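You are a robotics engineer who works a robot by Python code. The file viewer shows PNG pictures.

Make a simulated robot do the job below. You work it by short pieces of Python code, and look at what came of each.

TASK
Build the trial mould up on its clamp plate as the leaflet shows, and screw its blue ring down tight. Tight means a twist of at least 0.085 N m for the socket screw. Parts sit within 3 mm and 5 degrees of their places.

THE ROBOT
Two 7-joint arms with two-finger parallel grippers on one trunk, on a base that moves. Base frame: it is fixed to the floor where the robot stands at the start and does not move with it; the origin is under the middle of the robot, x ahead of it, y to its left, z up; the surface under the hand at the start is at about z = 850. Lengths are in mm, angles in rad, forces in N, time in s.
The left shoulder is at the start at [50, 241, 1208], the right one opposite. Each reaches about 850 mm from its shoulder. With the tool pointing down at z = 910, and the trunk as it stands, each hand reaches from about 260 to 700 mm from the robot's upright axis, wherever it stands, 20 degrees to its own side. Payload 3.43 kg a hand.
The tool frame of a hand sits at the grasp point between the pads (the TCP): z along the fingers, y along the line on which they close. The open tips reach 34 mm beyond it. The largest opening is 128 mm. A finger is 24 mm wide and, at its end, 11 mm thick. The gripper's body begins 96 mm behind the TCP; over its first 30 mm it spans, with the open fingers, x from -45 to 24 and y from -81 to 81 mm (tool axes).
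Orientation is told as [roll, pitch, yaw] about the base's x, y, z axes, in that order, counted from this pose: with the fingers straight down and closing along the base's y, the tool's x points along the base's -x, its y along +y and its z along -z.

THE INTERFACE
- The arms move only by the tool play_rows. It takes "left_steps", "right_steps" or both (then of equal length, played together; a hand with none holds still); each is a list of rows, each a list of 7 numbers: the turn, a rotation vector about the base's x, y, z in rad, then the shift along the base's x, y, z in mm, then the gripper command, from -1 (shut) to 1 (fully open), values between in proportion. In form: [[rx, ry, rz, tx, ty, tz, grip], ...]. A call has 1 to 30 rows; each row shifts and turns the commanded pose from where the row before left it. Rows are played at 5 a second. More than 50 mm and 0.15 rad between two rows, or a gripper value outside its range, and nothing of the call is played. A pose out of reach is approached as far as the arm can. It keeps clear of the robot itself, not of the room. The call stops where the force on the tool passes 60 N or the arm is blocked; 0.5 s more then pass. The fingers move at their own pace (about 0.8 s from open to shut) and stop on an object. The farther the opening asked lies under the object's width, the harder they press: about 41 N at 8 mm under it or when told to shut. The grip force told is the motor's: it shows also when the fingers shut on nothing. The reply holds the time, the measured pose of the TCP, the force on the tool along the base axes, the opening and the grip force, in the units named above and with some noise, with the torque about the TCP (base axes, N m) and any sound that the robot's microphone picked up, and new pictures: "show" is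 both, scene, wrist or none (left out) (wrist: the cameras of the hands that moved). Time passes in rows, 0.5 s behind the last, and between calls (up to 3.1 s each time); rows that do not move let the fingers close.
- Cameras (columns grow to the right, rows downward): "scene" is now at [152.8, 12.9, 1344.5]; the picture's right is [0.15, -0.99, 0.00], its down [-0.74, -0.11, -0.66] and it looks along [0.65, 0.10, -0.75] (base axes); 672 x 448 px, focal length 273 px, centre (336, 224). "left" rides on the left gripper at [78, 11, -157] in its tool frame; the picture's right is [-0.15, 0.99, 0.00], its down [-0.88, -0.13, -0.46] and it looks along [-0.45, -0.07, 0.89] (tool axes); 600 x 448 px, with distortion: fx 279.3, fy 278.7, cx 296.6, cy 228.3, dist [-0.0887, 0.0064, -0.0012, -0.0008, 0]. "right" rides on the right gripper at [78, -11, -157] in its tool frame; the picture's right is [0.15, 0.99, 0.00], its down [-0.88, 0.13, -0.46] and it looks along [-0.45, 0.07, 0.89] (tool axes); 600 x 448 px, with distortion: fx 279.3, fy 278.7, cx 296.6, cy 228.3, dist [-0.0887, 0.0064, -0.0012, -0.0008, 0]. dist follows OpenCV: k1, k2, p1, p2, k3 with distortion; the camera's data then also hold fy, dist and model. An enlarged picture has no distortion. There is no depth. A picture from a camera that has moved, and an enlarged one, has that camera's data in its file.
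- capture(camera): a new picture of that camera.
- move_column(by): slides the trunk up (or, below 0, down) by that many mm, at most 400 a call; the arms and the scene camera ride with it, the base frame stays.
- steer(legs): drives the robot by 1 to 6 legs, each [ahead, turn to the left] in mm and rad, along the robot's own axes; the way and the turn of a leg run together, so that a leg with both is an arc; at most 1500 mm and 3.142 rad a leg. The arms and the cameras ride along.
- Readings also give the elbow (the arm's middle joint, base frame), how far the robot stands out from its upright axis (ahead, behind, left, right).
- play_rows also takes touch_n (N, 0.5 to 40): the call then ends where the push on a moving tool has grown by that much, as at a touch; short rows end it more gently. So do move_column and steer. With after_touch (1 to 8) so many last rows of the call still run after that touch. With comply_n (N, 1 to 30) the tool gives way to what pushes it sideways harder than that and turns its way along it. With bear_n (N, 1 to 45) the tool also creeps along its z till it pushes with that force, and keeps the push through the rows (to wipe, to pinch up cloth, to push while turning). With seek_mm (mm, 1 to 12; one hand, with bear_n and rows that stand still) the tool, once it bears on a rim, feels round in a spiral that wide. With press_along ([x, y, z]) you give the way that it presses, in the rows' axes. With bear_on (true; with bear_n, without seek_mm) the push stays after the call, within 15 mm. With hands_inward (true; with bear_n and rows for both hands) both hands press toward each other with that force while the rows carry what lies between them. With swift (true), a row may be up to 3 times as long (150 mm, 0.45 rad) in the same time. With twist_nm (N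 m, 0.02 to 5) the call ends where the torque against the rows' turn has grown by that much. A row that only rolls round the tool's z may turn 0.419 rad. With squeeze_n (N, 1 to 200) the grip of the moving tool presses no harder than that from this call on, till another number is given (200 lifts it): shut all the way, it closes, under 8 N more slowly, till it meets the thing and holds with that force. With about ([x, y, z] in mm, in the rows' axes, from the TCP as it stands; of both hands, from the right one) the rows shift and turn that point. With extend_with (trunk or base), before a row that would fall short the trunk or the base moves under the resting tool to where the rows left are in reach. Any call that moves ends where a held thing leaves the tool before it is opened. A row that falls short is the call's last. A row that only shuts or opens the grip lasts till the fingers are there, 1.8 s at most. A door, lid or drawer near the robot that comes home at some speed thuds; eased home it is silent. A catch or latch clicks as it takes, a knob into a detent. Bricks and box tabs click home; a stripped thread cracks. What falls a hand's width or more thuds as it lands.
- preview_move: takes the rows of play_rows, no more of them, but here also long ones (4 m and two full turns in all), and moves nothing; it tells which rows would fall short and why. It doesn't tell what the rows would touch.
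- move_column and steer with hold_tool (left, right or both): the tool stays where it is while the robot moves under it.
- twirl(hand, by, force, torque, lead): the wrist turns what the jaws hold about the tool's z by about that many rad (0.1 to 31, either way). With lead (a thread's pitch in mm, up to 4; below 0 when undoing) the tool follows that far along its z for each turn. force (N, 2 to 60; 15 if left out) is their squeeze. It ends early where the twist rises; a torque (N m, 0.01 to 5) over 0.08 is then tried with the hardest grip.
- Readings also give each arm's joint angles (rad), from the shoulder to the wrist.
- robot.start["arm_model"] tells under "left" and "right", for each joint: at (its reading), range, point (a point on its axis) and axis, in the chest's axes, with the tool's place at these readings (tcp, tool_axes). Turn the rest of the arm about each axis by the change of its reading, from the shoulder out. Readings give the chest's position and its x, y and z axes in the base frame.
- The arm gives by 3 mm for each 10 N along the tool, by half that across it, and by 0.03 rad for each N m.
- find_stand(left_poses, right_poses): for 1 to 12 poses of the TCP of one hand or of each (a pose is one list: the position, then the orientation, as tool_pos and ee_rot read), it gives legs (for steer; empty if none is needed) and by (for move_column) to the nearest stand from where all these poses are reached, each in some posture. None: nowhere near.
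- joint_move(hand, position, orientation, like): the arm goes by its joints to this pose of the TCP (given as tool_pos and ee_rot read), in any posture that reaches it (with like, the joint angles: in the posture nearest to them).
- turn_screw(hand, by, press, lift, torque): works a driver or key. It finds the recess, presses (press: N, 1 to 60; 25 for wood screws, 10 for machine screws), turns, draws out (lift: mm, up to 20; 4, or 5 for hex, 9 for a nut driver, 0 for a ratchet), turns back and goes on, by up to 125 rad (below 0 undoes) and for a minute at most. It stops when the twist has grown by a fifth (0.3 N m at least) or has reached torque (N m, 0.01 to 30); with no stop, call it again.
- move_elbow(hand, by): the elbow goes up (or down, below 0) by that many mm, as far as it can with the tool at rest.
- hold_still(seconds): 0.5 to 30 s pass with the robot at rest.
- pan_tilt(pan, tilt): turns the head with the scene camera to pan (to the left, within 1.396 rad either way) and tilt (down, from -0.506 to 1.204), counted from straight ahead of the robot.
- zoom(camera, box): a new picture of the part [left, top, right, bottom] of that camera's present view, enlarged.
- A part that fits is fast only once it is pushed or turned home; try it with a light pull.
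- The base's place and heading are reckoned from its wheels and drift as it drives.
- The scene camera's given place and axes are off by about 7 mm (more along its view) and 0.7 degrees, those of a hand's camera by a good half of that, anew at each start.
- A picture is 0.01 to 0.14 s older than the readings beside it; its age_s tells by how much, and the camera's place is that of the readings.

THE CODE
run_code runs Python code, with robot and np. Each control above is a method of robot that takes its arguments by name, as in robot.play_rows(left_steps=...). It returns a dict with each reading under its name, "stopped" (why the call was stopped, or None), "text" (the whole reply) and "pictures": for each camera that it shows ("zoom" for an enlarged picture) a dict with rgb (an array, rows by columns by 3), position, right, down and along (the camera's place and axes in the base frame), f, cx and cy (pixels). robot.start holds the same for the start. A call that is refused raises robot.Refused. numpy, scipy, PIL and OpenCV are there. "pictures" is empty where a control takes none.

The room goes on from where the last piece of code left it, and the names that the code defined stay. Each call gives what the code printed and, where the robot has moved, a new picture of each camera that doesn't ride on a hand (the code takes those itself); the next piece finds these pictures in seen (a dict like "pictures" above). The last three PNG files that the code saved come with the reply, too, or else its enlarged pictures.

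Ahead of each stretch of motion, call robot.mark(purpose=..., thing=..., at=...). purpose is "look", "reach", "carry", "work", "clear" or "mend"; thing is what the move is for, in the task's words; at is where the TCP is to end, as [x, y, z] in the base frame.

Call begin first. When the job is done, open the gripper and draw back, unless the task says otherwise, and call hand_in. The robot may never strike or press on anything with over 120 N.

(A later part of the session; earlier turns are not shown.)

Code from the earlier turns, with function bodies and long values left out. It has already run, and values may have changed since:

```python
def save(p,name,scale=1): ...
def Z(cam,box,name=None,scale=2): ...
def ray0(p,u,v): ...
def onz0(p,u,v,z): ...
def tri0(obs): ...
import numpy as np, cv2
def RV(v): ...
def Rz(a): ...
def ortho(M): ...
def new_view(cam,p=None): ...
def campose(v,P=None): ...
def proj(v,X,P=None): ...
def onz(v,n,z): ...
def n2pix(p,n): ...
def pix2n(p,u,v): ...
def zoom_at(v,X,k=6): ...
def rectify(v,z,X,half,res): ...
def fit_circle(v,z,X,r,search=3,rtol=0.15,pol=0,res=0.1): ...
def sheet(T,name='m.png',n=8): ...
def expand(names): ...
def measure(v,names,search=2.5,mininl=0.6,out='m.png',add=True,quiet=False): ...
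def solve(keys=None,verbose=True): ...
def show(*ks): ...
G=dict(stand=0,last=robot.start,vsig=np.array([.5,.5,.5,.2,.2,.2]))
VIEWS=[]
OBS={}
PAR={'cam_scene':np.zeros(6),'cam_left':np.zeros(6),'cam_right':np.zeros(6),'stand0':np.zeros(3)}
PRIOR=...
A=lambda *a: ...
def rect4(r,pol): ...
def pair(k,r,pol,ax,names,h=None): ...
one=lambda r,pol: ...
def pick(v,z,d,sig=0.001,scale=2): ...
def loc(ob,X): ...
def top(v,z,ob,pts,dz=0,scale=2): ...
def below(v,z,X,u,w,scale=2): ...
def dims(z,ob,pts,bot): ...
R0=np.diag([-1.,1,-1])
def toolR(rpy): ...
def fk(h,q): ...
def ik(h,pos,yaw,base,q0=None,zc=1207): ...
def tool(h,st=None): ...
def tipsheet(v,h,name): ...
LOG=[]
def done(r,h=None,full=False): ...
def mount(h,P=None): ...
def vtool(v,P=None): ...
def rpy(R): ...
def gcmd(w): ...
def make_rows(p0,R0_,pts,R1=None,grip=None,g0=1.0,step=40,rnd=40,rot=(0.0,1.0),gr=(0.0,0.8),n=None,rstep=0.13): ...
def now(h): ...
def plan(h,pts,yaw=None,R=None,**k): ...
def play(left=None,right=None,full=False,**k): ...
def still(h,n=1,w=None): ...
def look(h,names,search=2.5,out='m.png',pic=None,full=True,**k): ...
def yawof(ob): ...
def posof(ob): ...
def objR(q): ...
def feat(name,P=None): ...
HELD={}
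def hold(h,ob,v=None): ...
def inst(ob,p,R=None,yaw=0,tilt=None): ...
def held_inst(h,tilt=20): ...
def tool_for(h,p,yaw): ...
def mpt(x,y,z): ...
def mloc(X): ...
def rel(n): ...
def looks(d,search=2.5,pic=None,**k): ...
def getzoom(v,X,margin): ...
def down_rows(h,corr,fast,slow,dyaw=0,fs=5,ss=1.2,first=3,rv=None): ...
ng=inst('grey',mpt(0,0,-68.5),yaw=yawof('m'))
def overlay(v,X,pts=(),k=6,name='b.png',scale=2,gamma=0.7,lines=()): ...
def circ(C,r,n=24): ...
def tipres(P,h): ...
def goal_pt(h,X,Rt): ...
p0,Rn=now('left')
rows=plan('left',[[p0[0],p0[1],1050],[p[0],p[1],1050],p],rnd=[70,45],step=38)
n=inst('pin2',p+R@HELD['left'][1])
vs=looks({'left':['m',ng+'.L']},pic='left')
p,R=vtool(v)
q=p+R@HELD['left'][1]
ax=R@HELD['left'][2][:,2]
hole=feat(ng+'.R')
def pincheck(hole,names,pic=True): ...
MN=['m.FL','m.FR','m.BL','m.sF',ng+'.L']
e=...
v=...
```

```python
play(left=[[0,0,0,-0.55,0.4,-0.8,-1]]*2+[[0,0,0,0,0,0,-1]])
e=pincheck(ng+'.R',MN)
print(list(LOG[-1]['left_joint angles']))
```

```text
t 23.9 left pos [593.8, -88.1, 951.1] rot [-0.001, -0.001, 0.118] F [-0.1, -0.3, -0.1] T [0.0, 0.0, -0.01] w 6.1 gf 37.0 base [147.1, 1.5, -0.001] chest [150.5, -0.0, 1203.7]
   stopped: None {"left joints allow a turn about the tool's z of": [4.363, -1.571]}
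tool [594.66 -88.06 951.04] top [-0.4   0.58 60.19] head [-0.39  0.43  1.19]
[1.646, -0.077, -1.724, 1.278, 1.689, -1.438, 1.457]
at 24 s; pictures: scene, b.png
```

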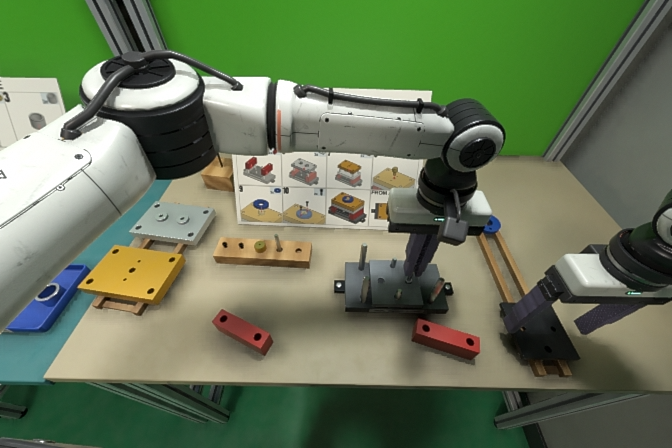

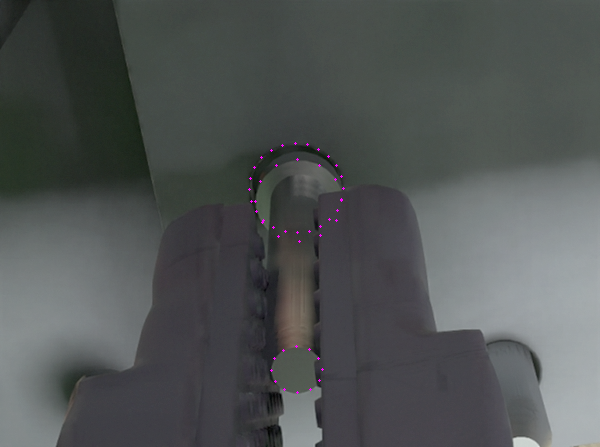

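```python
r=play(left=down_rows('left',(0.2,-0.2),1,9,first=1,ss=1.0),touch_n=4)
e=pincheck(ng+'.R',MN)
```

```text
t 26.4 left pos [596.0, -89.3, 945.6] rot [-0.002, 0.003, 0.116] F [-2.4, -0.3, -0.1] T [-0.06, 0.14, -0.02] w 6.1 gf 37.7 base [147.1, 1.5, -0.001] chest [150.3, -0.0, 1203.7]
   stopped: stopped in row 10 (left hand): the force on the tool changed by as much as was asked; the commanded pose now lies on the row's line, as far along as the tool got {"left joints allow a turn about the tool's z of": [4.363, -1.571], 'stopped in row 10 (left hand)': "the force on the tool changed by as much as was asked; the commanded pose now lies on the row's line, as far along as the tool got"}
tool [595.83 -88.65 944.3 ] top [ 0.77 -0.03 53.54] head [ 0.59 -0.16 -5.46]
at 26 s; pictures: scene, b.png
```

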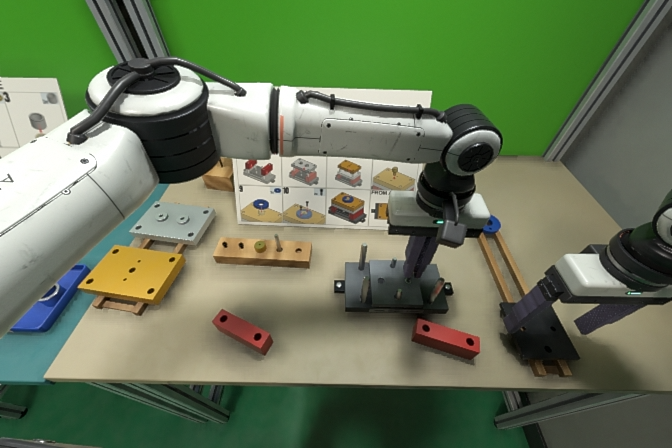

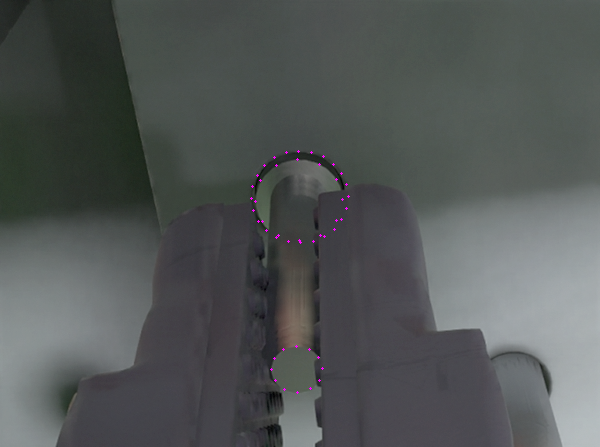

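```python
p0=now('left')[0];q=posof('pin1')
robot.mark(purpose='clear',thing='first ejector pin (step 3)',at=[p0[0],p0[1],1010])
play(left=still('left',1,26))
robot.mark(purpose='reach',thing='second ejector pin (step 3)',at=(q+[0,0,10]).tolist())
rl=plan('left',[[p0[0],p0[1],1020],[q[0],q[1],1020],q+[0,0,46]],rnd=[35,50])
play(left=rl)
np2=inst('pin2',feat(ng+'.R')+[0,0,53.5])
vs=looks({'left':['pin1',np2,'m.FL','m.BL','sc1','sc2','core.FR','core.BR'],'scene':[np2,'m',ng+'.L','red1']})
print(posof(np2)-feat(ng+'.R'));show('o_pin1')
```

```text
t 27.2 left pos [596.2, -89.3, 946.1] rot [-0.002, 0.003, 0.116] F [-0.1, 0.5, -0.4] T [0.0, -0.01, 0.0] w 26.5 gf 0.1 base [147.1, 1.5, -0.001] chest [150.5, -0.0, 1203.7]
   stopped: None {'left_mean force': [-0.64, -0.26, 0.34], 'right_mean force': [0.19, -0.04, 0.02], "left joints allow a turn about the tool's z of": [4.363, -1.571]}
t 29.9 left pos [628.5, 179.9, 970.6] rot [-0.002, 0.003, 0.116] F [-0.3, -0.1, -1.0] T [0.02, 0.0, 0.02] w 26.5 gf 0.0 base [147.1, 1.5, -0.001] chest [150.5, -0.0, 1204.1]
   stopped: None {"left joints allow a turn about the tool's z of": [4.014, -1.92]}
view 22 left pin1.C d(-0.2,-0.6) r2.78; m.FL d(-0.0,-0.2) r3.99; m.BL d(-0.2,-0.1) r3.99; sc1.C d(-0.2,-0.7) r4.71; sc2.C d(-0.1,-0.6) r4.70; core.FR d(-0.1,-0.7) r6.58; core.BR d(-0.2,-0.8) r6.49
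view 23 scene pin2#3.C d(0.6,-0.2) r2.84; m.FL d(-0.0,-0.0) r4.09; m.FR d(-0.0,0.0) r4.02; m.BL d(-0.0,-0.0) r4.02; m.BR d(-0.0,-0.1) r4.00; m.sF d(-0.0,-0.0) r3.06; m.sB d(0.0,-0.0) r3.02; grey#3.L d(-0.2,-0.1) r6.71; red1.F d(0.0,-0.0) r6.49; red1.B d(-0.0,-0.0) r6.47
cost 180 nobs 299 bad [] {}
  tool left [628.28 179.93 970.08] [-0.0025, 0.004, 0.1166] minus reading [-0.22  0.03 -0.52] [-0.5  1.   0.6]
[ 0.44 -0.1  53.85]
o_pin1 [628.56 177.36 925.51   0.  ] +- [  0.36   0.2    0.72 300.  ]
at 30 s; pictures: scene, m.png
```

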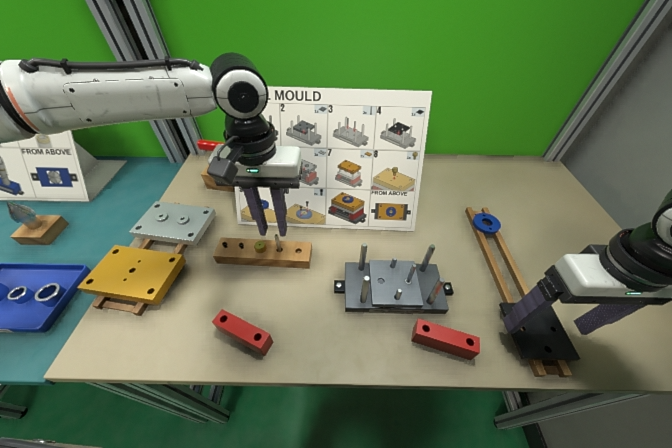

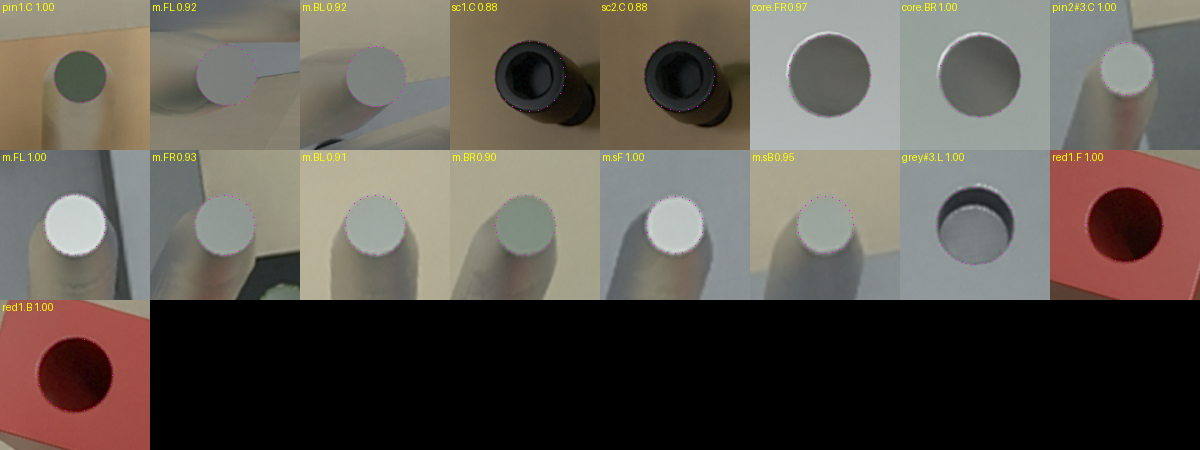

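```python
q=posof('pin1');p0=now('left')[0]
rows=plan('left',[q+[0,0.5,9.5]],n=4)
play(left=np.r_[rows,still('left',1,0)])
n=inst('pin1',q)
PRIOR['o_'+n]=(PAR['o_'+n].copy(),A(3,3,.1,100))
vs=looks({'left':[n,'m.FL','m.BL','sc1','sc2','core.FR','core.BR','yel.BR']})
print(posof(n)-posof('pin1'));hold('left',n)
v=vs['left'];q=posof(n);z=overlay(v,q-[0,0,25],circ(q,2.8,12)+circ(q-[0,0,54],6,12),scale=1)
```

```text
t 32.1 left pos [627.1, 177.3, 936.0] rot [-0.002, 0.003, 0.116] F [0.2, 0.4, 0.0] T [0.0, 0.03, -0.03] w 6.4 gf 30.9 base [147.1, 1.5, -0.001] chest [150.5, -0.0, 1204.1]
   stopped: None {"left joints allow a turn about the tool's z of": [4.014, -1.745]}
view 24 left pin1#1.C d(-1.1,-2.0) r2.80; m.BL d(-1.3,-0.3) r3.99; sc1.C d(-0.9,-1.7) r4.69; sc2.C d(-1.0,-1.5) r4.69; core.FR d(-0.9,-2.2) r6.53; core.BR d(-1.3,-2.4) r6.45; yel.BR d(-0.6,-2.0) r6.30
cost 189 nobs 306 bad [] {}
  tool left [628.71 176.51 935.27] [-0.0018, 0.0042, 0.1171] minus reading [ 1.61 -0.79 -0.73] [0.2 1.2 1.1]
[ 0.06 -0.8   0.01]
  in hand pin1#1 [0.16 0.02 9.76] [   1.8   -4.2 -117.1]
at 32 s; pictures: scene, m.png, b.png
```

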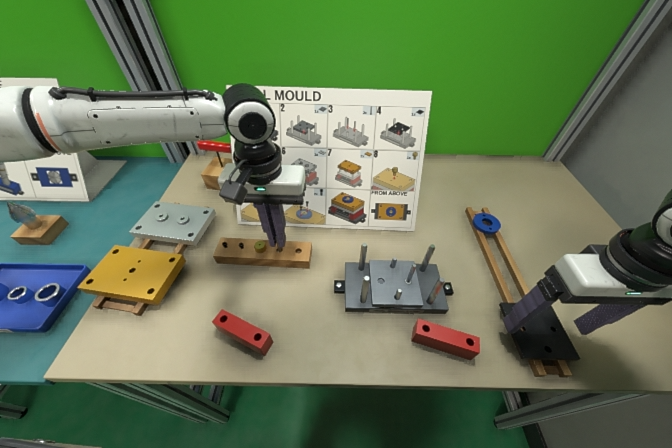

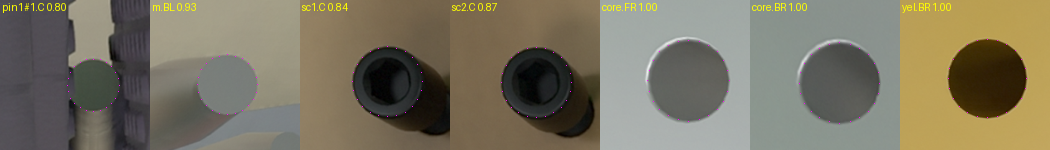

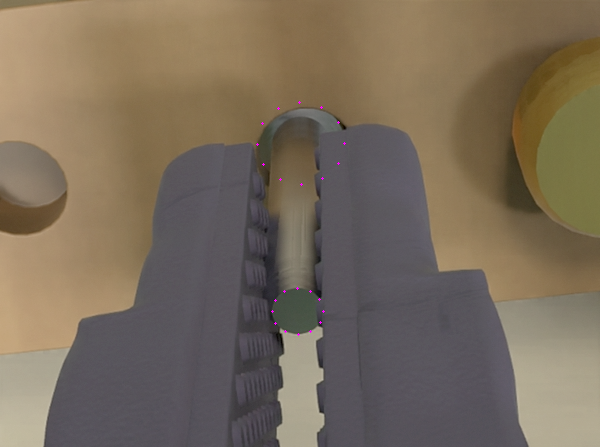

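```python
HELD['left']=(HELD['left'][0],HELD['left'][1],R0@RV([0,-0.004,0]))
p0,Rn=now('left');hole=feat(ng+'.L');p=goal_pt('left',hole+[1.2,0.3,66],Rn)
robot.mark(purpose='carry',thing='second ejector pin into the grey plate (step 3)',at=(p+[0,0,-12]).tolist())
rows=plan('left',[[p0[0],p0[1],1050],[p[0],p[1],1050],p],rnd=[70,35],step=38)
play(left=rows)
MN=['m.FL','m.FR','m.BR','m.sF',np2,'red2']
e=pincheck(ng+'.L',MN)
```

```text
t 35.0 left pos [587.3, -37.6, 957.6] rot [-0.002, 0.005, 0.116] F [0.2, -0.5, -0.3] T [-0.01, -0.02, -0.01] w 6.4 gf 31.1 base [147.1, 1.5, -0.001] chest [150.5, -0.0, 1203.5]
   stopped: None {"left joints allow a turn about the tool's z of": [4.363, -1.571]}
tool [587.58 -37.38 957.11] top [ 0.04 -0.07 66.61] head [ 0.09 -0.18  7.61]
at 35 s; pictures: scene, b.png
```

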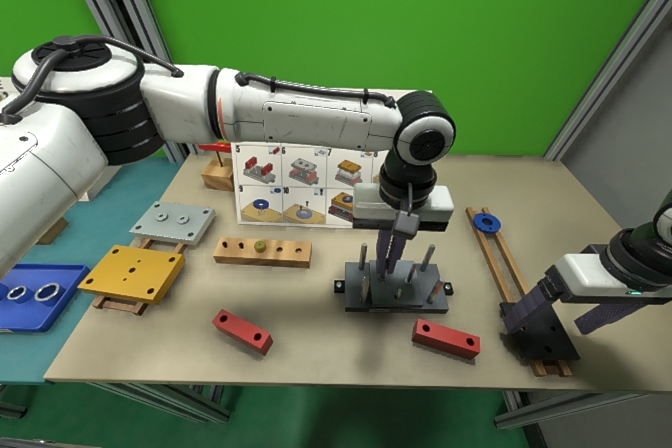

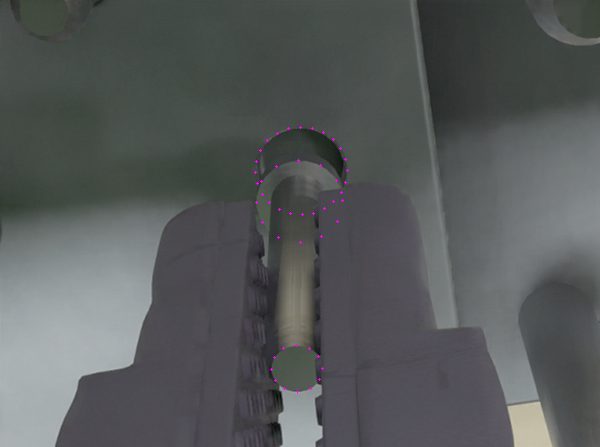

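```python
r=play(left=down_rows('left',(0,0),6,11,first=3,ss=1.2),touch_n=4)
e=pincheck(ng+'.L',MN)
```

```text
t 37.6 left pos [587.9, -37.5, 945.4] rot [-0.002, 0.003, 0.116] F [1.1, 0.2, 0.4] T [-0.04, 0.02, -0.04] w 6.4 gf 31.6 base [147.1, 1.5, -0.001] chest [150.5, -0.0, 1203.4]
   stopped: stopped in row 11 (left hand): the force on the tool changed by as much as was asked; the commanded pose now lies on the row's line, as far along as the tool got {"left joints allow a turn about the tool's z of": [4.363, -1.571], 'stopped in row 11 (left hand)': "the force on the tool changed by as much as was asked; the commanded pose now lies on the row's line, as far along as the tool got"}
tool [587.99 -37.62 944.25] top [ 0.47 -0.31 53.75] head [ 0.5  -0.38 -5.25]
at 38 s; pictures: scene, b.png
```

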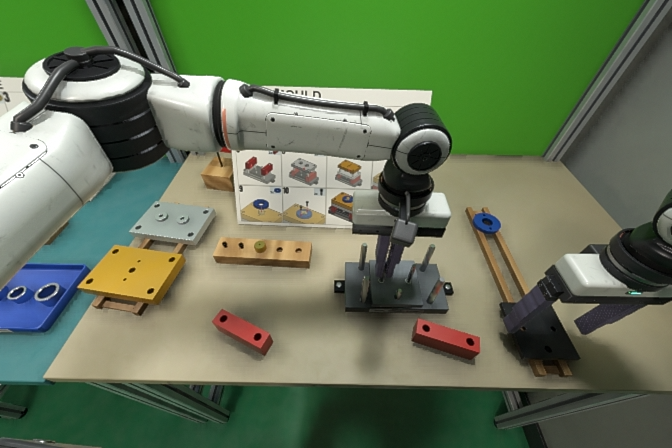

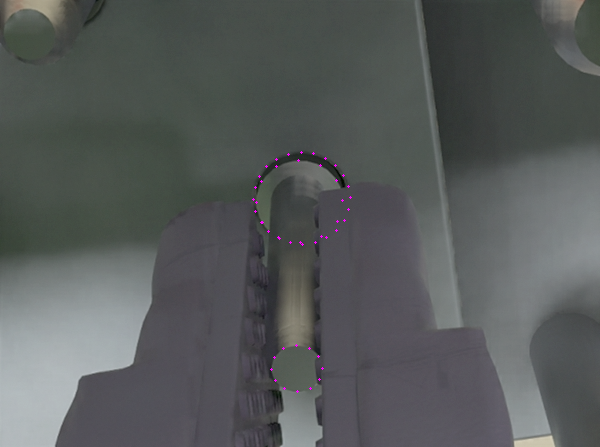

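```python
p0=now('left')[0]
vs=looks({'right':['black','red2']},quiet=True);b=posof('black')
rr=plan('right',[b+[-0.8,-0.3,26.8]],n=4,R=toolR([0.001,0.001,0.148]))
robot.mark(purpose='clear',thing='second ejector pin (step 3)',at=[p0[0],p0[1],1010])
play(left=still('left',1,26))
q=posof('red1')
rl=plan('left',[[p0[0],p0[1],1025],[q[0],q[1],1025],q+[0,0,48]],yaw=yawof('red1')-np.pi/2,rnd=[35,80],grip=120,gr=(0.25,0.8),rot=(0.2,0.9))
rr=np.r_[still('right',len(rl)-len(rr)),rr]
print(robot.preview_move(right_steps=rr.tolist(),left_steps=rl.tolist())['text'])
robot.mark(purpose='reach',thing='black plate (step 4), left hand on to the red block',at=(b+[0,0,27]).tolist())
play(left=rl,right=np.r_[rr,still('right',1,0)],squeeze_n=200)
np1=inst('pin1',feat(ng+'.L')+[0.5,-0.3,53.75]);n=inst('black',b,yaw=yawof('black'),tilt=3)
for k in (np1,np2): PRIOR['o_'+k]=(np.r_[feat(ng+'.L' if k==np1 else ng+'.R')+[0,0,53.75],0],A(3,3,.3,100))
vs=looks({'right':[n,'red2'],'left':['red1',np1,np2,'m.FL'],'scene':[np1,np2,'m',n+'.F']})
print(mloc(posof(np1)),mloc(posof(np2)));hold('right',n)
```

```text
cost 216 nobs 326 bad [] {}
  tool right [ 539.86 -312.88  922.25] [0.0031, 0.001, 0.148] minus reading [ 0.76 -0.68 -0.15] [ 0.1 -0.  -1. ]
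t 38.1 left pos [587.9, -37.4, 945.4] rot [-0.002, 0.003, 0.116] F [0.0, -0.4, 0.3] T [-0.04, 0.0, 0.0] w 25.6 gf 0.0 base [147.1, 1.5, -0.001] chest [150.5, -0.0, 1203.4]
   stopped: None {'left_mean force': [-0.38, -0.17, -0.08], 'right_mean force': [0.14, 0.17, -0.19], "left joints allow a turn about the tool's z of": [4.363, -1.571]}
every row is in reach
t 41.9 left pos [450.8, 189.6, 936.1] rot [0.003, -0.001, -0.276] F [-0.8, -0.3, 0.3] T [0.0, 0.0, 0.03] w 121.4 gf 0.0 base [147.1, 1.5, -0.001] chest [150.5, -0.0, 1203.3]
t 41.9 right pos [542.5, -311.0, 899.2] rot [0.003, 0.001, 0.149] F [0.4, -0.8, 0.8] T [-0.02, 0.0, 0.02] w 91.9 gf 41.0 base [147.1, 1.5, -0.001] chest [150.5, -0.0, 1203.3]
   stopped: None {"left joints allow a turn about the tool's z of": [4.189, -1.745], "right joints allow a turn about the tool's z of": [2.269, -3.665]}
view 28 right black#1.F d(-0.4,0.5) r5.51; black#1.B d(-0.5,0.4) r5.59; black#1.R d(-0.4,0.5) r4.71; black#1.L d(-0.4,0.5) r4.80; red2.F d(-0.3,-0.1) r6.53; red2.B d(-0.2,-0.2) r6.48
view 29 left red1.F d(1.0,0.4) r6.56; red1.B d(1.2,0.7) r6.56; pin2#3.C d(-0.2,0.5) r3.09
view 30 scene pin1#2.C d(-0.1,-0.0) r2.84; pin2#3.C d(-0.0,-0.0) r2.84; m.FL d(-0.0,0.0) r4.08; m.FR d(-0.0,0.1) r4.01; m.BL d(-0.0,0.0) r4.02; m.BR d(-0.0,-0.0) r3.99; m.sF d(-0.1,0.0) r3.05; m.sB d(-0.0,0.0) r3.02; black#1.F d(-0.1,0.6) r5.39
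cost 235 nobs 344 bad [] {}
  tool right [ 541.8  -311.42  898.94] [0.0029, 0.0021, 0.1477] minus reading [-0.7  -0.42 -0.26] [-0.1  1.1 -1.3]
  tool left [451.95 190.41 936.09] [0.0017, -0.0031, -0.2743] minus reading [ 1.15  0.81 -0.01] [-1.3 -2.1  1.7]
[  0.92  26.06 -13.57] [  0.87 -25.77 -13.62]
  in hand black#1 [-0.98  0.06 26.1 ] [-3.8 -0.8 -3.4]
at 42 s; pictures: scene, m.png
```

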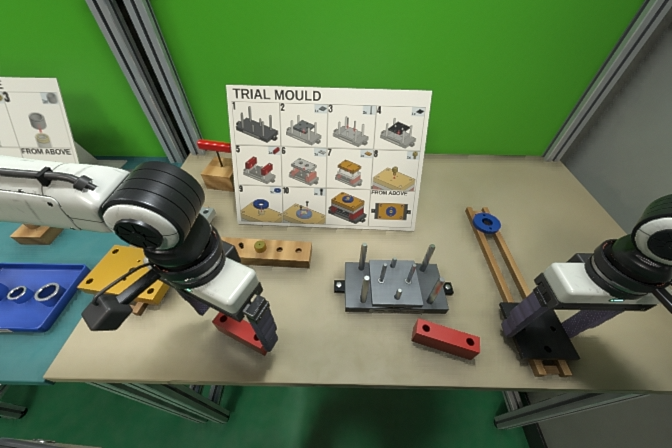

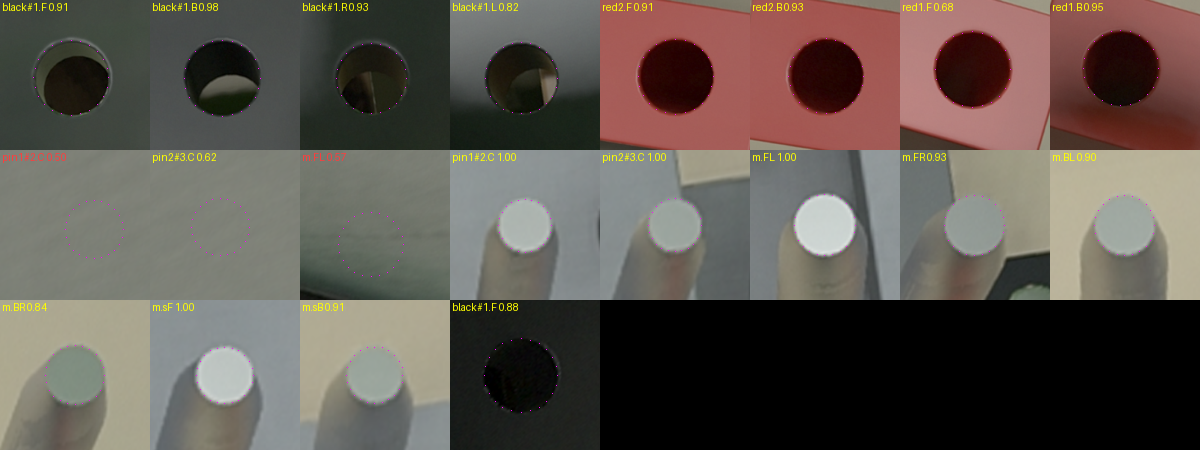

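```python
OBS.pop((29,np2+'.C'));measure.__defaults__=(2.5,0.68,'m.png',True,False)
solve();hold('right',n)
p,R=tool_for('right',mpt(0.8,0.1,1.5),yawof('m'));print(rpy(R))
p0=now('right')[0]
robot.mark(purpose='carry',thing='black plate over the ejector pins (step 4)',at=(p+[0,0,-61]).tolist())
rows=plan('right',[[p0[0],p0[1],1022],[p[0],p[1],1022],p],rnd=[80,30],step=35)
play(right=rows)
n=held_inst('right',8)
vs=looks({'right':[n,'m.FL','m.FR','red2'],'scene':[n+'.F',n+'.R',n+'.B','m.FL','m.FR','m.sF','red2']},pic='right')
rel(n);hold('right',n);print(mloc(posof(np1)),mloc(posof(np2)))
```

```text
cost 224 nobs 343 bad [] {}
  in hand black#1 [-1.04  0.06 26.31] [-3.8 -0.8 -3.4]
[0.   0.   0.15]
t 45.0 right pos [590.4, -64.0, 974.7] rot [0.002, 0.003, 0.149] F [0.0, -0.2, -6.5] T [0.03, 0.05, 0.0] w 91.9 gf 40.9 base [147.1, 1.5, -0.001] chest [151.2, -0.3, 1203.6]
   stopped: None {"right joints allow a turn about the tool's z of": [1.745, -4.014]}
view 31 right black#2.F d(-0.9,-0.4) r5.78; black#2.B d(-0.2,-0.3) r5.79; black#2.R d(-0.3,-0.4) r4.72; m.FL d(-0.3,0.3) r4.03; m.FR d(-0.1,-0.3) r4.00; red2.F d(-0.5,-0.7) r6.54; red2.B d(-0.5,-0.3) r6.72
view 32 scene black#2.B d(0.5,-0.6) r5.11; m.FL d(-0.1,0.0) r3.97; m.FR d(-0.1,0.1) r3.94; m.sF d(-0.0,0.0) r2.96; red2.F d(0.0,0.0) r6.47; red2.B d(0.0,0.0) r6.51
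cost 236 nobs 356 bad [] {}
  tool right [590.62 -64.25 975.6 ] [0.0021, 0.0033, 0.1483] minus reading [ 0.22 -0.25  0.9 ] [ 0.1  0.3 -0.7]
   black#2 in mould frame [ 0.53 -0.58  1.25] yaw 0.6 tilt [-7.71  0.01] +- [1.4  6.75 6.25]
  in hand black#2 [-0.95 -0.   26.5 ] [-9.8 -2.1 -2.7]
[  0.79  26.1  -13.38] [  0.77 -25.68 -13.39]
at 45 s; pictures: scene, a.png, m.png
```

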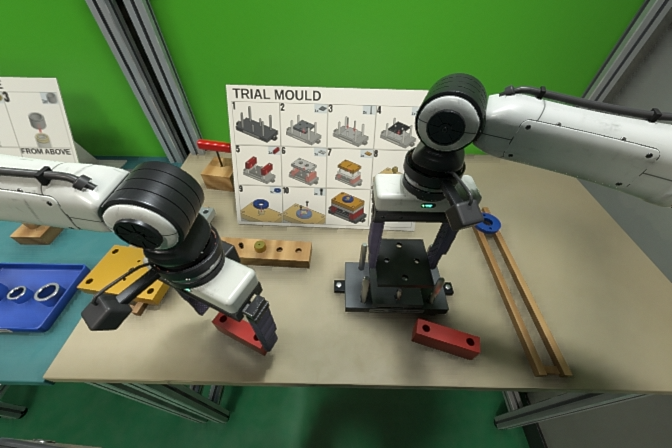

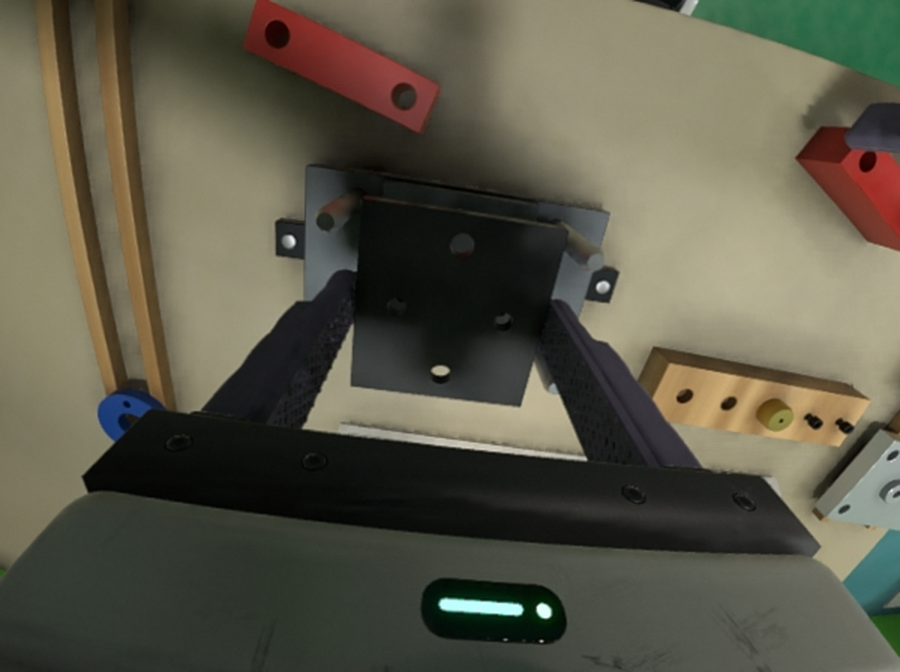

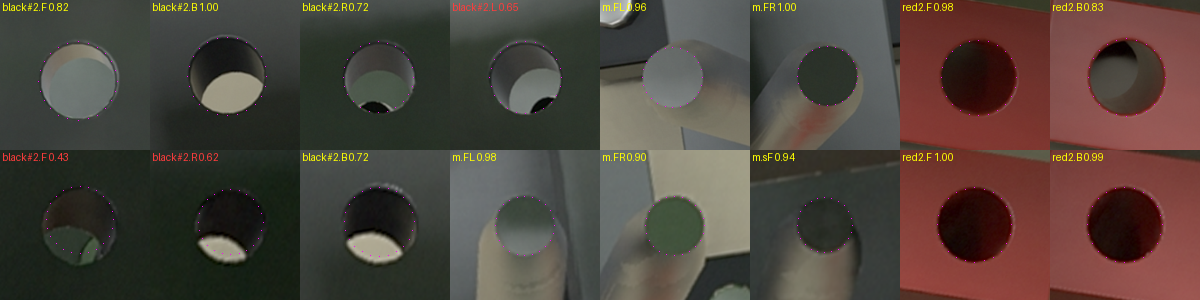

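```python
rows=np.r_[down_rows('right',(-0.05,0.4),15,0,fs=3),down_rows('right',(0,0),42,8,first=5)]
r=play(right=rows,touch_n=6)
n=held_inst('right',8)
vs=looks({'right':['m.FL','m.FR','m.sF','m.sB','red2']},pic='right')
p,R=now('right');print(mloc(p+R@HELD['right'][1]))
```

```text
t 49.6 right pos [589.7, -63.5, 916.1] rot [0.003, 0.003, 0.149] F [-2.8, -0.6, -4.6] T [0.04, -0.01, -0.03] w 91.9 gf 41.1 base [147.1, 1.5, -0.001] chest [150.8, -0.4, 1203.6]
   stopped: stopped in row 21 (right hand): the force on the tool changed by as much as was asked; the commanded pose now lies on the row's line, as far along as the tool got {"right joints allow a turn about the tool's z of": [1.92, -4.014], 'stopped in row 21 (right hand)': "the force on the tool changed by as much as was asked; the commanded pose now lies on the row's line, as far along as the tool got"}
view 33 right m.FL d(-0.1,0.9) r4.02; m.FR d(-0.2,0.6) r4.02; m.sF d(-0.2,0.7) r3.01; m.sB d(0.0,0.7) r3.06; red2.B d(-0.3,0.7) r6.73
cost 239 nobs 361 bad [] {}
  tool right [590.46 -64.03 916.04] [0.0019, 0.0033, 0.1479] minus reading [ 0.76 -0.53 -0.06] [-1.1  0.3 -1.1]
[  0.42  -0.37 -58.33]
at 50 s; pictures: scene, a.png, m.png
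```

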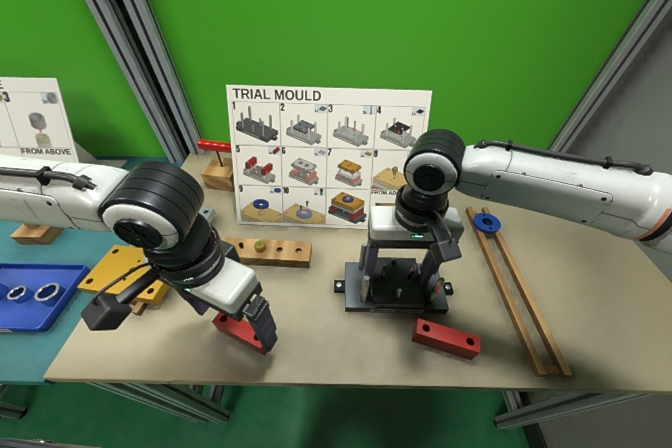

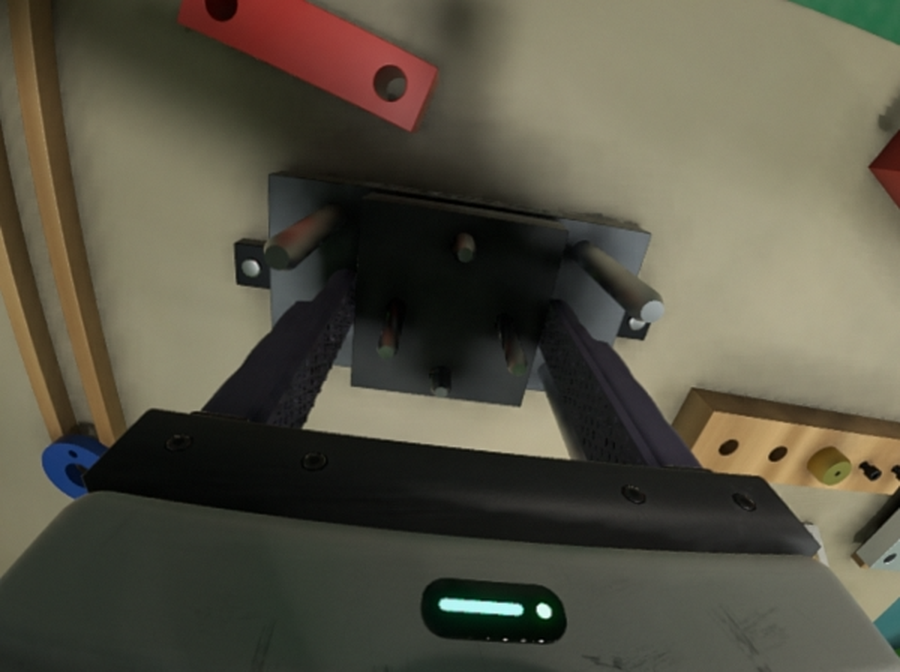

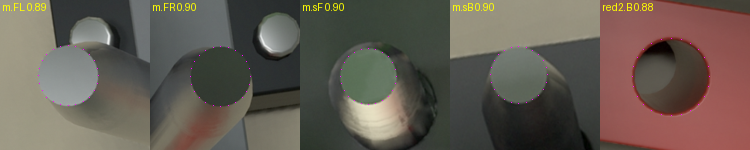

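```python
vs=looks({'left':['red1']},quiet=True);q=posof('red1');pl=now('left')[0]
rl=plan('left',[q+[-0.8,0.2,11]],n=4,yaw=yawof('red1')-np.pi/2+0.003)
p0=now('right')[0]
robot.mark(purpose='clear',thing='black plate (step 4)',at=[p0[0],p0[1],1010])
play(right=still('right',1,120))
q2=posof('red2')
rr=plan('right',[[p0[0],p0[1],1025],[q2[0],q2[1],1025],q2+[1,1,48]],yaw=yawof('red2')-np.pi/2+0.006,rnd=[35,55],rot=(0.25,0.9))
rl=np.r_[still('left',len(rr)-len(rl)),rl,still('left',1,0)]
robot.mark(purpose='reach',thing='red blocks (step 5)',at=(q+[0,0,12]).tolist())
play(left=rl,right=rr)
n=inst('red1',q,yaw=yawof('red1'));PRIOR['o_'+n][1][2]=0.1
vs=looks({'left':[n],'right':['red2','m.FR','m.sF'],'scene':[n,'m.FL','m.BL','m.sF']})
hold('left',n);print(PAR['o_'+n]-PAR['o_red1'],PAR['o_red2'])
```

```text
cost 241 nobs 363 bad [] {}
  tool left [452.16 190.92 935.34] [0.0037, -0.0008, -0.2758] minus reading [-0.04  0.52 -1.06] [0.7 0.2 0.2]
t 50.3 right pos [591.0, -63.6, 916.8] rot [0.003, 0.001, 0.147] F [-0.3, 0.0, -1.3] T [0.01, 0.02, -0.01] w 119.9 gf 0.0 base [150.6, 0.6, 0.0] chest [150.8, -0.3, 1203.7]
   stopped: None {'left_mean force': [0.19, -0.18, 0.03], 'right_mean force': [-1.56, -0.49, -1.29], "right joints allow a turn about the tool's z of": [1.92, -4.014]}
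t 53.5 left pos [454.7, 189.3, 900.0] rot [0.001, -0.001, -0.276] F [-0.3, -2.0, 0.6] T [0.24, -0.09, -0.02] w 99.9 gf 41.8 base [150.5, 0.6, 0.0] chest [149.7, -0.3, 1200.8]
t 53.5 right pos [497.5, -150.0, 935.0] rot [0.0, -0.001, -0.146] F [0.7, -0.3, -0.3] T [0.0, -0.03, -0.04] w 119.9 gf 0.0 base [150.5, 0.6, 0.0] chest [149.7, -0.3, 1200.8]
   stopped: None {"left joints allow a turn about the tool's z of": [4.189, -1.745], "right joints allow a turn about the tool's z of": [1.396, -4.538]}
view 35 left red1#1.F d(0.5,0.1) r6.54; red1#1.B d(0.6,-0.1) r6.60
view 36 right red2.F d(1.2,-1.2) r6.51; red2.B d(1.2,-1.0) r6.59
view 37 scene m.FL d(-0.0,-0.0) r4.09; m.BL d(-0.1,-0.0) r4.01; m.sF d(-0.1,0.0) r3.11
cost 247 nobs 370 bad [] {}
  tool left [455.08 189.59 899.74] [0.0032, -0.0033, -0.2755] minus reading [ 0.38  0.29 -0.26] [ 2.2 -2.3  0.5]
  tool right [ 498.79 -149.06  934.55] [-0.0002, -0.0008, -0.1463] minus reading [ 1.29  0.94 -0.45] [-0.2  0.2 -0.3]
  in hand red1#1 [-0.14  0.09 11.06] [  -3.2    3.3 1564.3]
[ 0.65  0.01 -0.09 -1.64] [ 498.96 -149.98  888.77 1415.59]
at 54 s; pictures: scene, m.png
```

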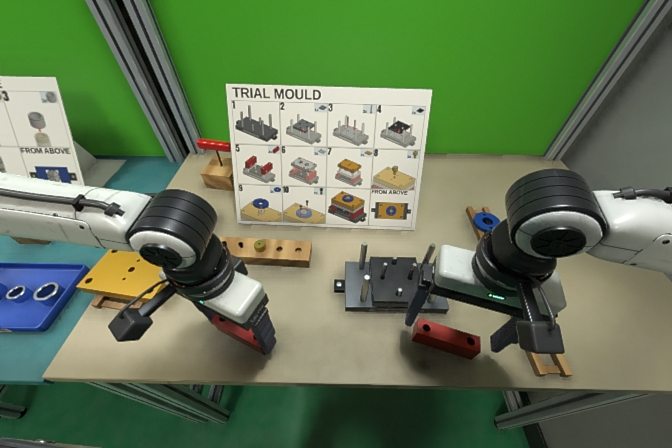

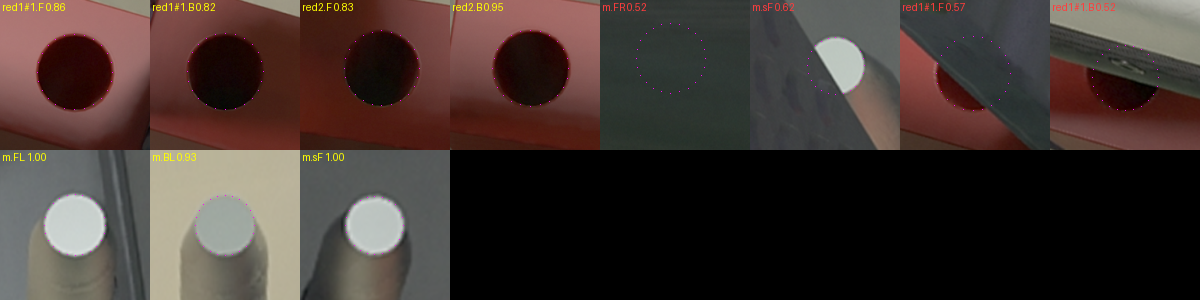

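```python
p,R=tool_for('left',mpt(0.5,62.5,48),yawof('m'));print(rpy(R))
p0=now('left')[0];q2=posof('red2')
robot.mark(purpose='carry',thing='left red block onto the pillars (step 5)',at=(p+[0,0,-87]).tolist())
rl=plan('left',[[p0[0],p0[1],1040],[p[0],p[1],1040],p],R=R,rnd=[100,28],step=35,rot=(0.1,0.85))
rr=plan('right',[q2+[0,0.4,11]],n=4,yaw=yawof('red2')-np.pi/2+0.004)
rr=np.r_[rr,still('right',2),still('right',1,0)]
print(len(rl),robot.preview_move(left_steps=rl.tolist())['text'])
play(left=rl,right=rr)
n=held_inst('left',8);n2=inst('red2',q2,yaw=yawof('red2'));PRIOR['o_'+n2][1][2]=0.1
vs=looks({'left':[n,'m','bush','sc1','sc2'],'right':[n2],'scene':[n,'m.FL','m.BL','yel.FR','core.BR','bush']},pic='left')
rel(n);hold('left',n);hold('right',n2)
```

```text
[ 0.   -0.   -1.42]
14 every row is in reach
t 56.8 left pos [582.0, -3.2, 1008.2] rot [-0.004, 0.0, -1.421] F [0.5, 0.0, -7.2] T [-0.02, 0.04, -0.01] w 99.9 gf 40.9 base [150.5, 0.6, 0.0] chest [150.1, -0.0, 1205.5]
t 56.8 right pos [500.1, -149.5, 900.7] rot [-0.004, 0.003, -0.156] F [1.2, -0.4, 1.2] T [0.29, 0.01, -0.05] w 99.9 gf 40.8 base [150.5, 0.6, 0.0] chest [150.1, -0.0, 1205.5]
   stopped: None {"left joints allow a turn about the tool's z of": [2.967, -3.665], "right joints allow a turn about the tool's z of": [1.396, -4.538]}
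view 38 left red1#2.F d(-0.8,0.3) r6.41; red1#2.B d(-1.4,0.4) r6.44; m.BR d(-0.4,-0.4) r3.98
view 39 right red2#1.F d(-0.7,2.6) r6.51; red2#1.B d(-0.8,1.7) r6.45
view 40 scene yel.FR d(0.0,0.0) r6.24; core.BR d(0.1,0.1) r6.35; bush.C d(0.2,0.1) r1.93; bush.O d(0.0,-0.0) r10.46
cost 256 nobs 379 bad [] {}
  tool left [ 582.13   -3.13 1006.91] [-0.003, 0.001, -1.4204] minus reading [ 0.13  0.07 -1.29] [1.  1.  0.6]
  tool right [ 499.86 -147.9   900.06] [-0.0022, 0.0014, -0.1561] minus reading [-0.24  1.6  -0.64] [ 1.8 -1.6 -0.1]
   red1#2 in mould frame [ 0.29 61.01 47.48] yaw 0.6 tilt [2.18 7.57] +- [4.14 8.   7.99]
  in hand red1#2 [-0.06  0.06 10.97] [  -4.1    2.3 1565.9]
  in hand red2#1 [ 0.86 -0.04 11.33] [   2.2   -1.4 1570.4]
at 57 s; pictures: scene, a.png, m.png
```

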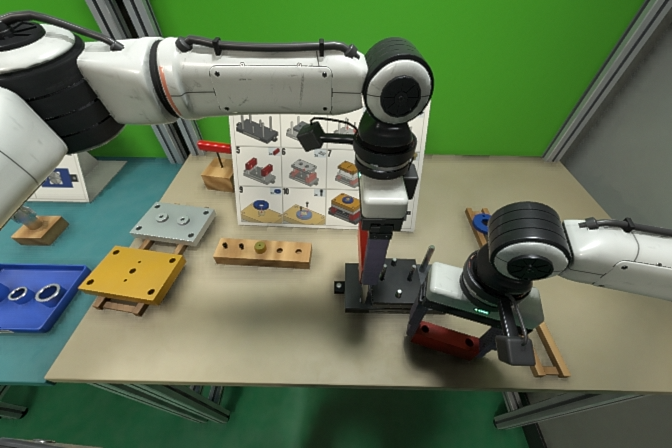

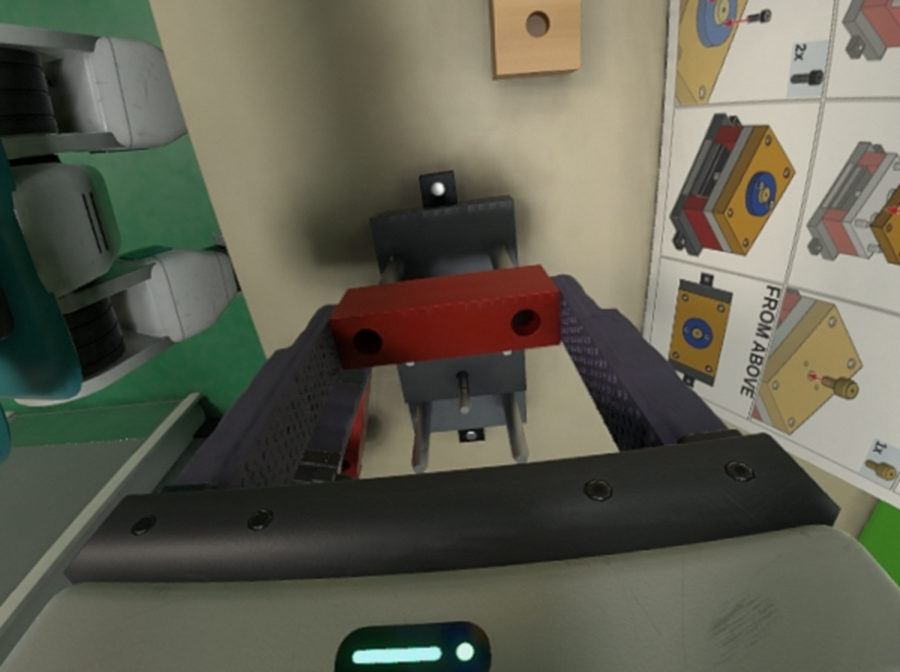

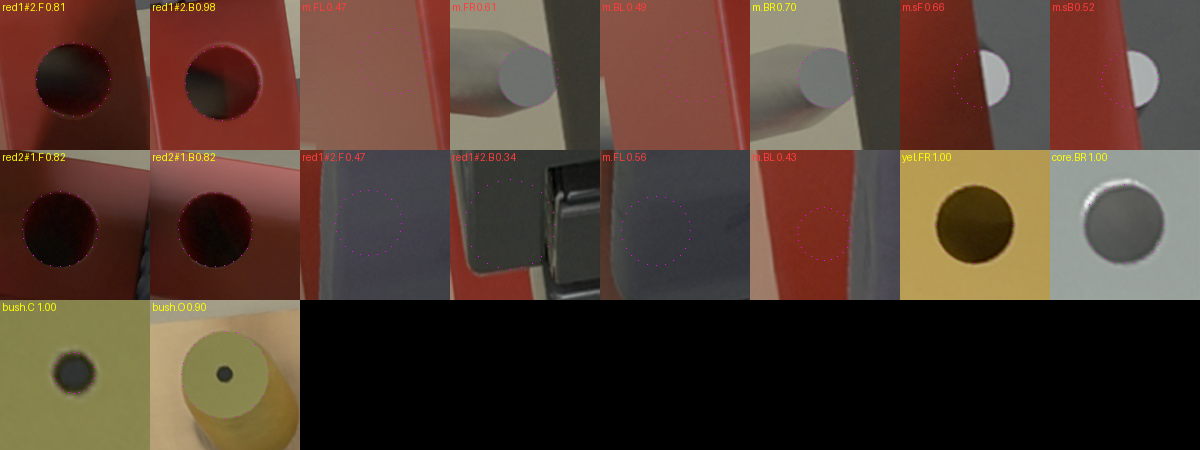

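```python
v=vs['left'];vBody=v;measure(v,['m.FR','m.sF','m.sB','h2'],mininl=0.5,search=1.5);solve();rel(n)
q=PAR['o_'+n];bot=q[:3]-40*objR(q)[:,2];c=mpt(0,62,0)-bot;print(c)
def damp(c,b=0.5):
    c=np.array(c[:2],float);m=np.linalg.norm(c);return c*max(m-b,0.5*m)/m
rv=-np.r_[q[4:6],0]*1e-3*0.6
rows=np.r_[down_rows('left',damp(mpt(0,62,0)-q[:3]),18,0,fs=3.5,rv=rv),down_rows('left',(0,0),64,9,first=5)]
r=play(left=rows,touch_n=8)
vs=looks({'left':['m.FL','m.BL','m.sF','m.sB']},pic='left')
p,R=now('left');print(mloc(p+R@HELD['left'][1]))
```

```text
view 38 left m.FR d(0.1,-0.0) r3.98; m.sF d(0.0,-0.3) r3.05; m.sB d(-0.1,-0.2) r3.04; h2.C d(0.1,-0.5) r6.90
cost 258 nobs 383 bad [] {}
   red1#2 in mould frame [ 0.31 61.35 47.78] yaw 0.1 tilt [2.18 7.58] +- [4.09 8.   7.99]
[-0.1   0.51 -7.78]
t 62.3 left pos [579.8, -2.6, 919.2] rot [0.002, -0.003, -1.425] F [0.2, -3.0, -2.3] T [-0.1, 0.17, 0.0] w 99.9 gf 40.4 base [150.5, 0.6, 0.0] chest [149.9, -0.2, 1209.0]
   stopped: None {"left joints allow a turn about the tool's z of": [2.967, -2.967]}
view 41 left m.FL d(-0.2,-1.1) r3.99; m.BL d(-0.0,-1.0) r4.00; m.sF d(0.0,-1.1) r3.04; m.sB d(0.1,-0.9) r3.05
cost 264 nobs 387 bad [] {}
  tool left [581.23  -2.33 919.63] [0.0012, -0.0026, -1.4217] minus reading [1.43 0.27 0.43] [-0.8  0.4  3.3]
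[ -0.33  61.93 -39.87]
at 62 s; pictures: scene, a.png, m.png
```

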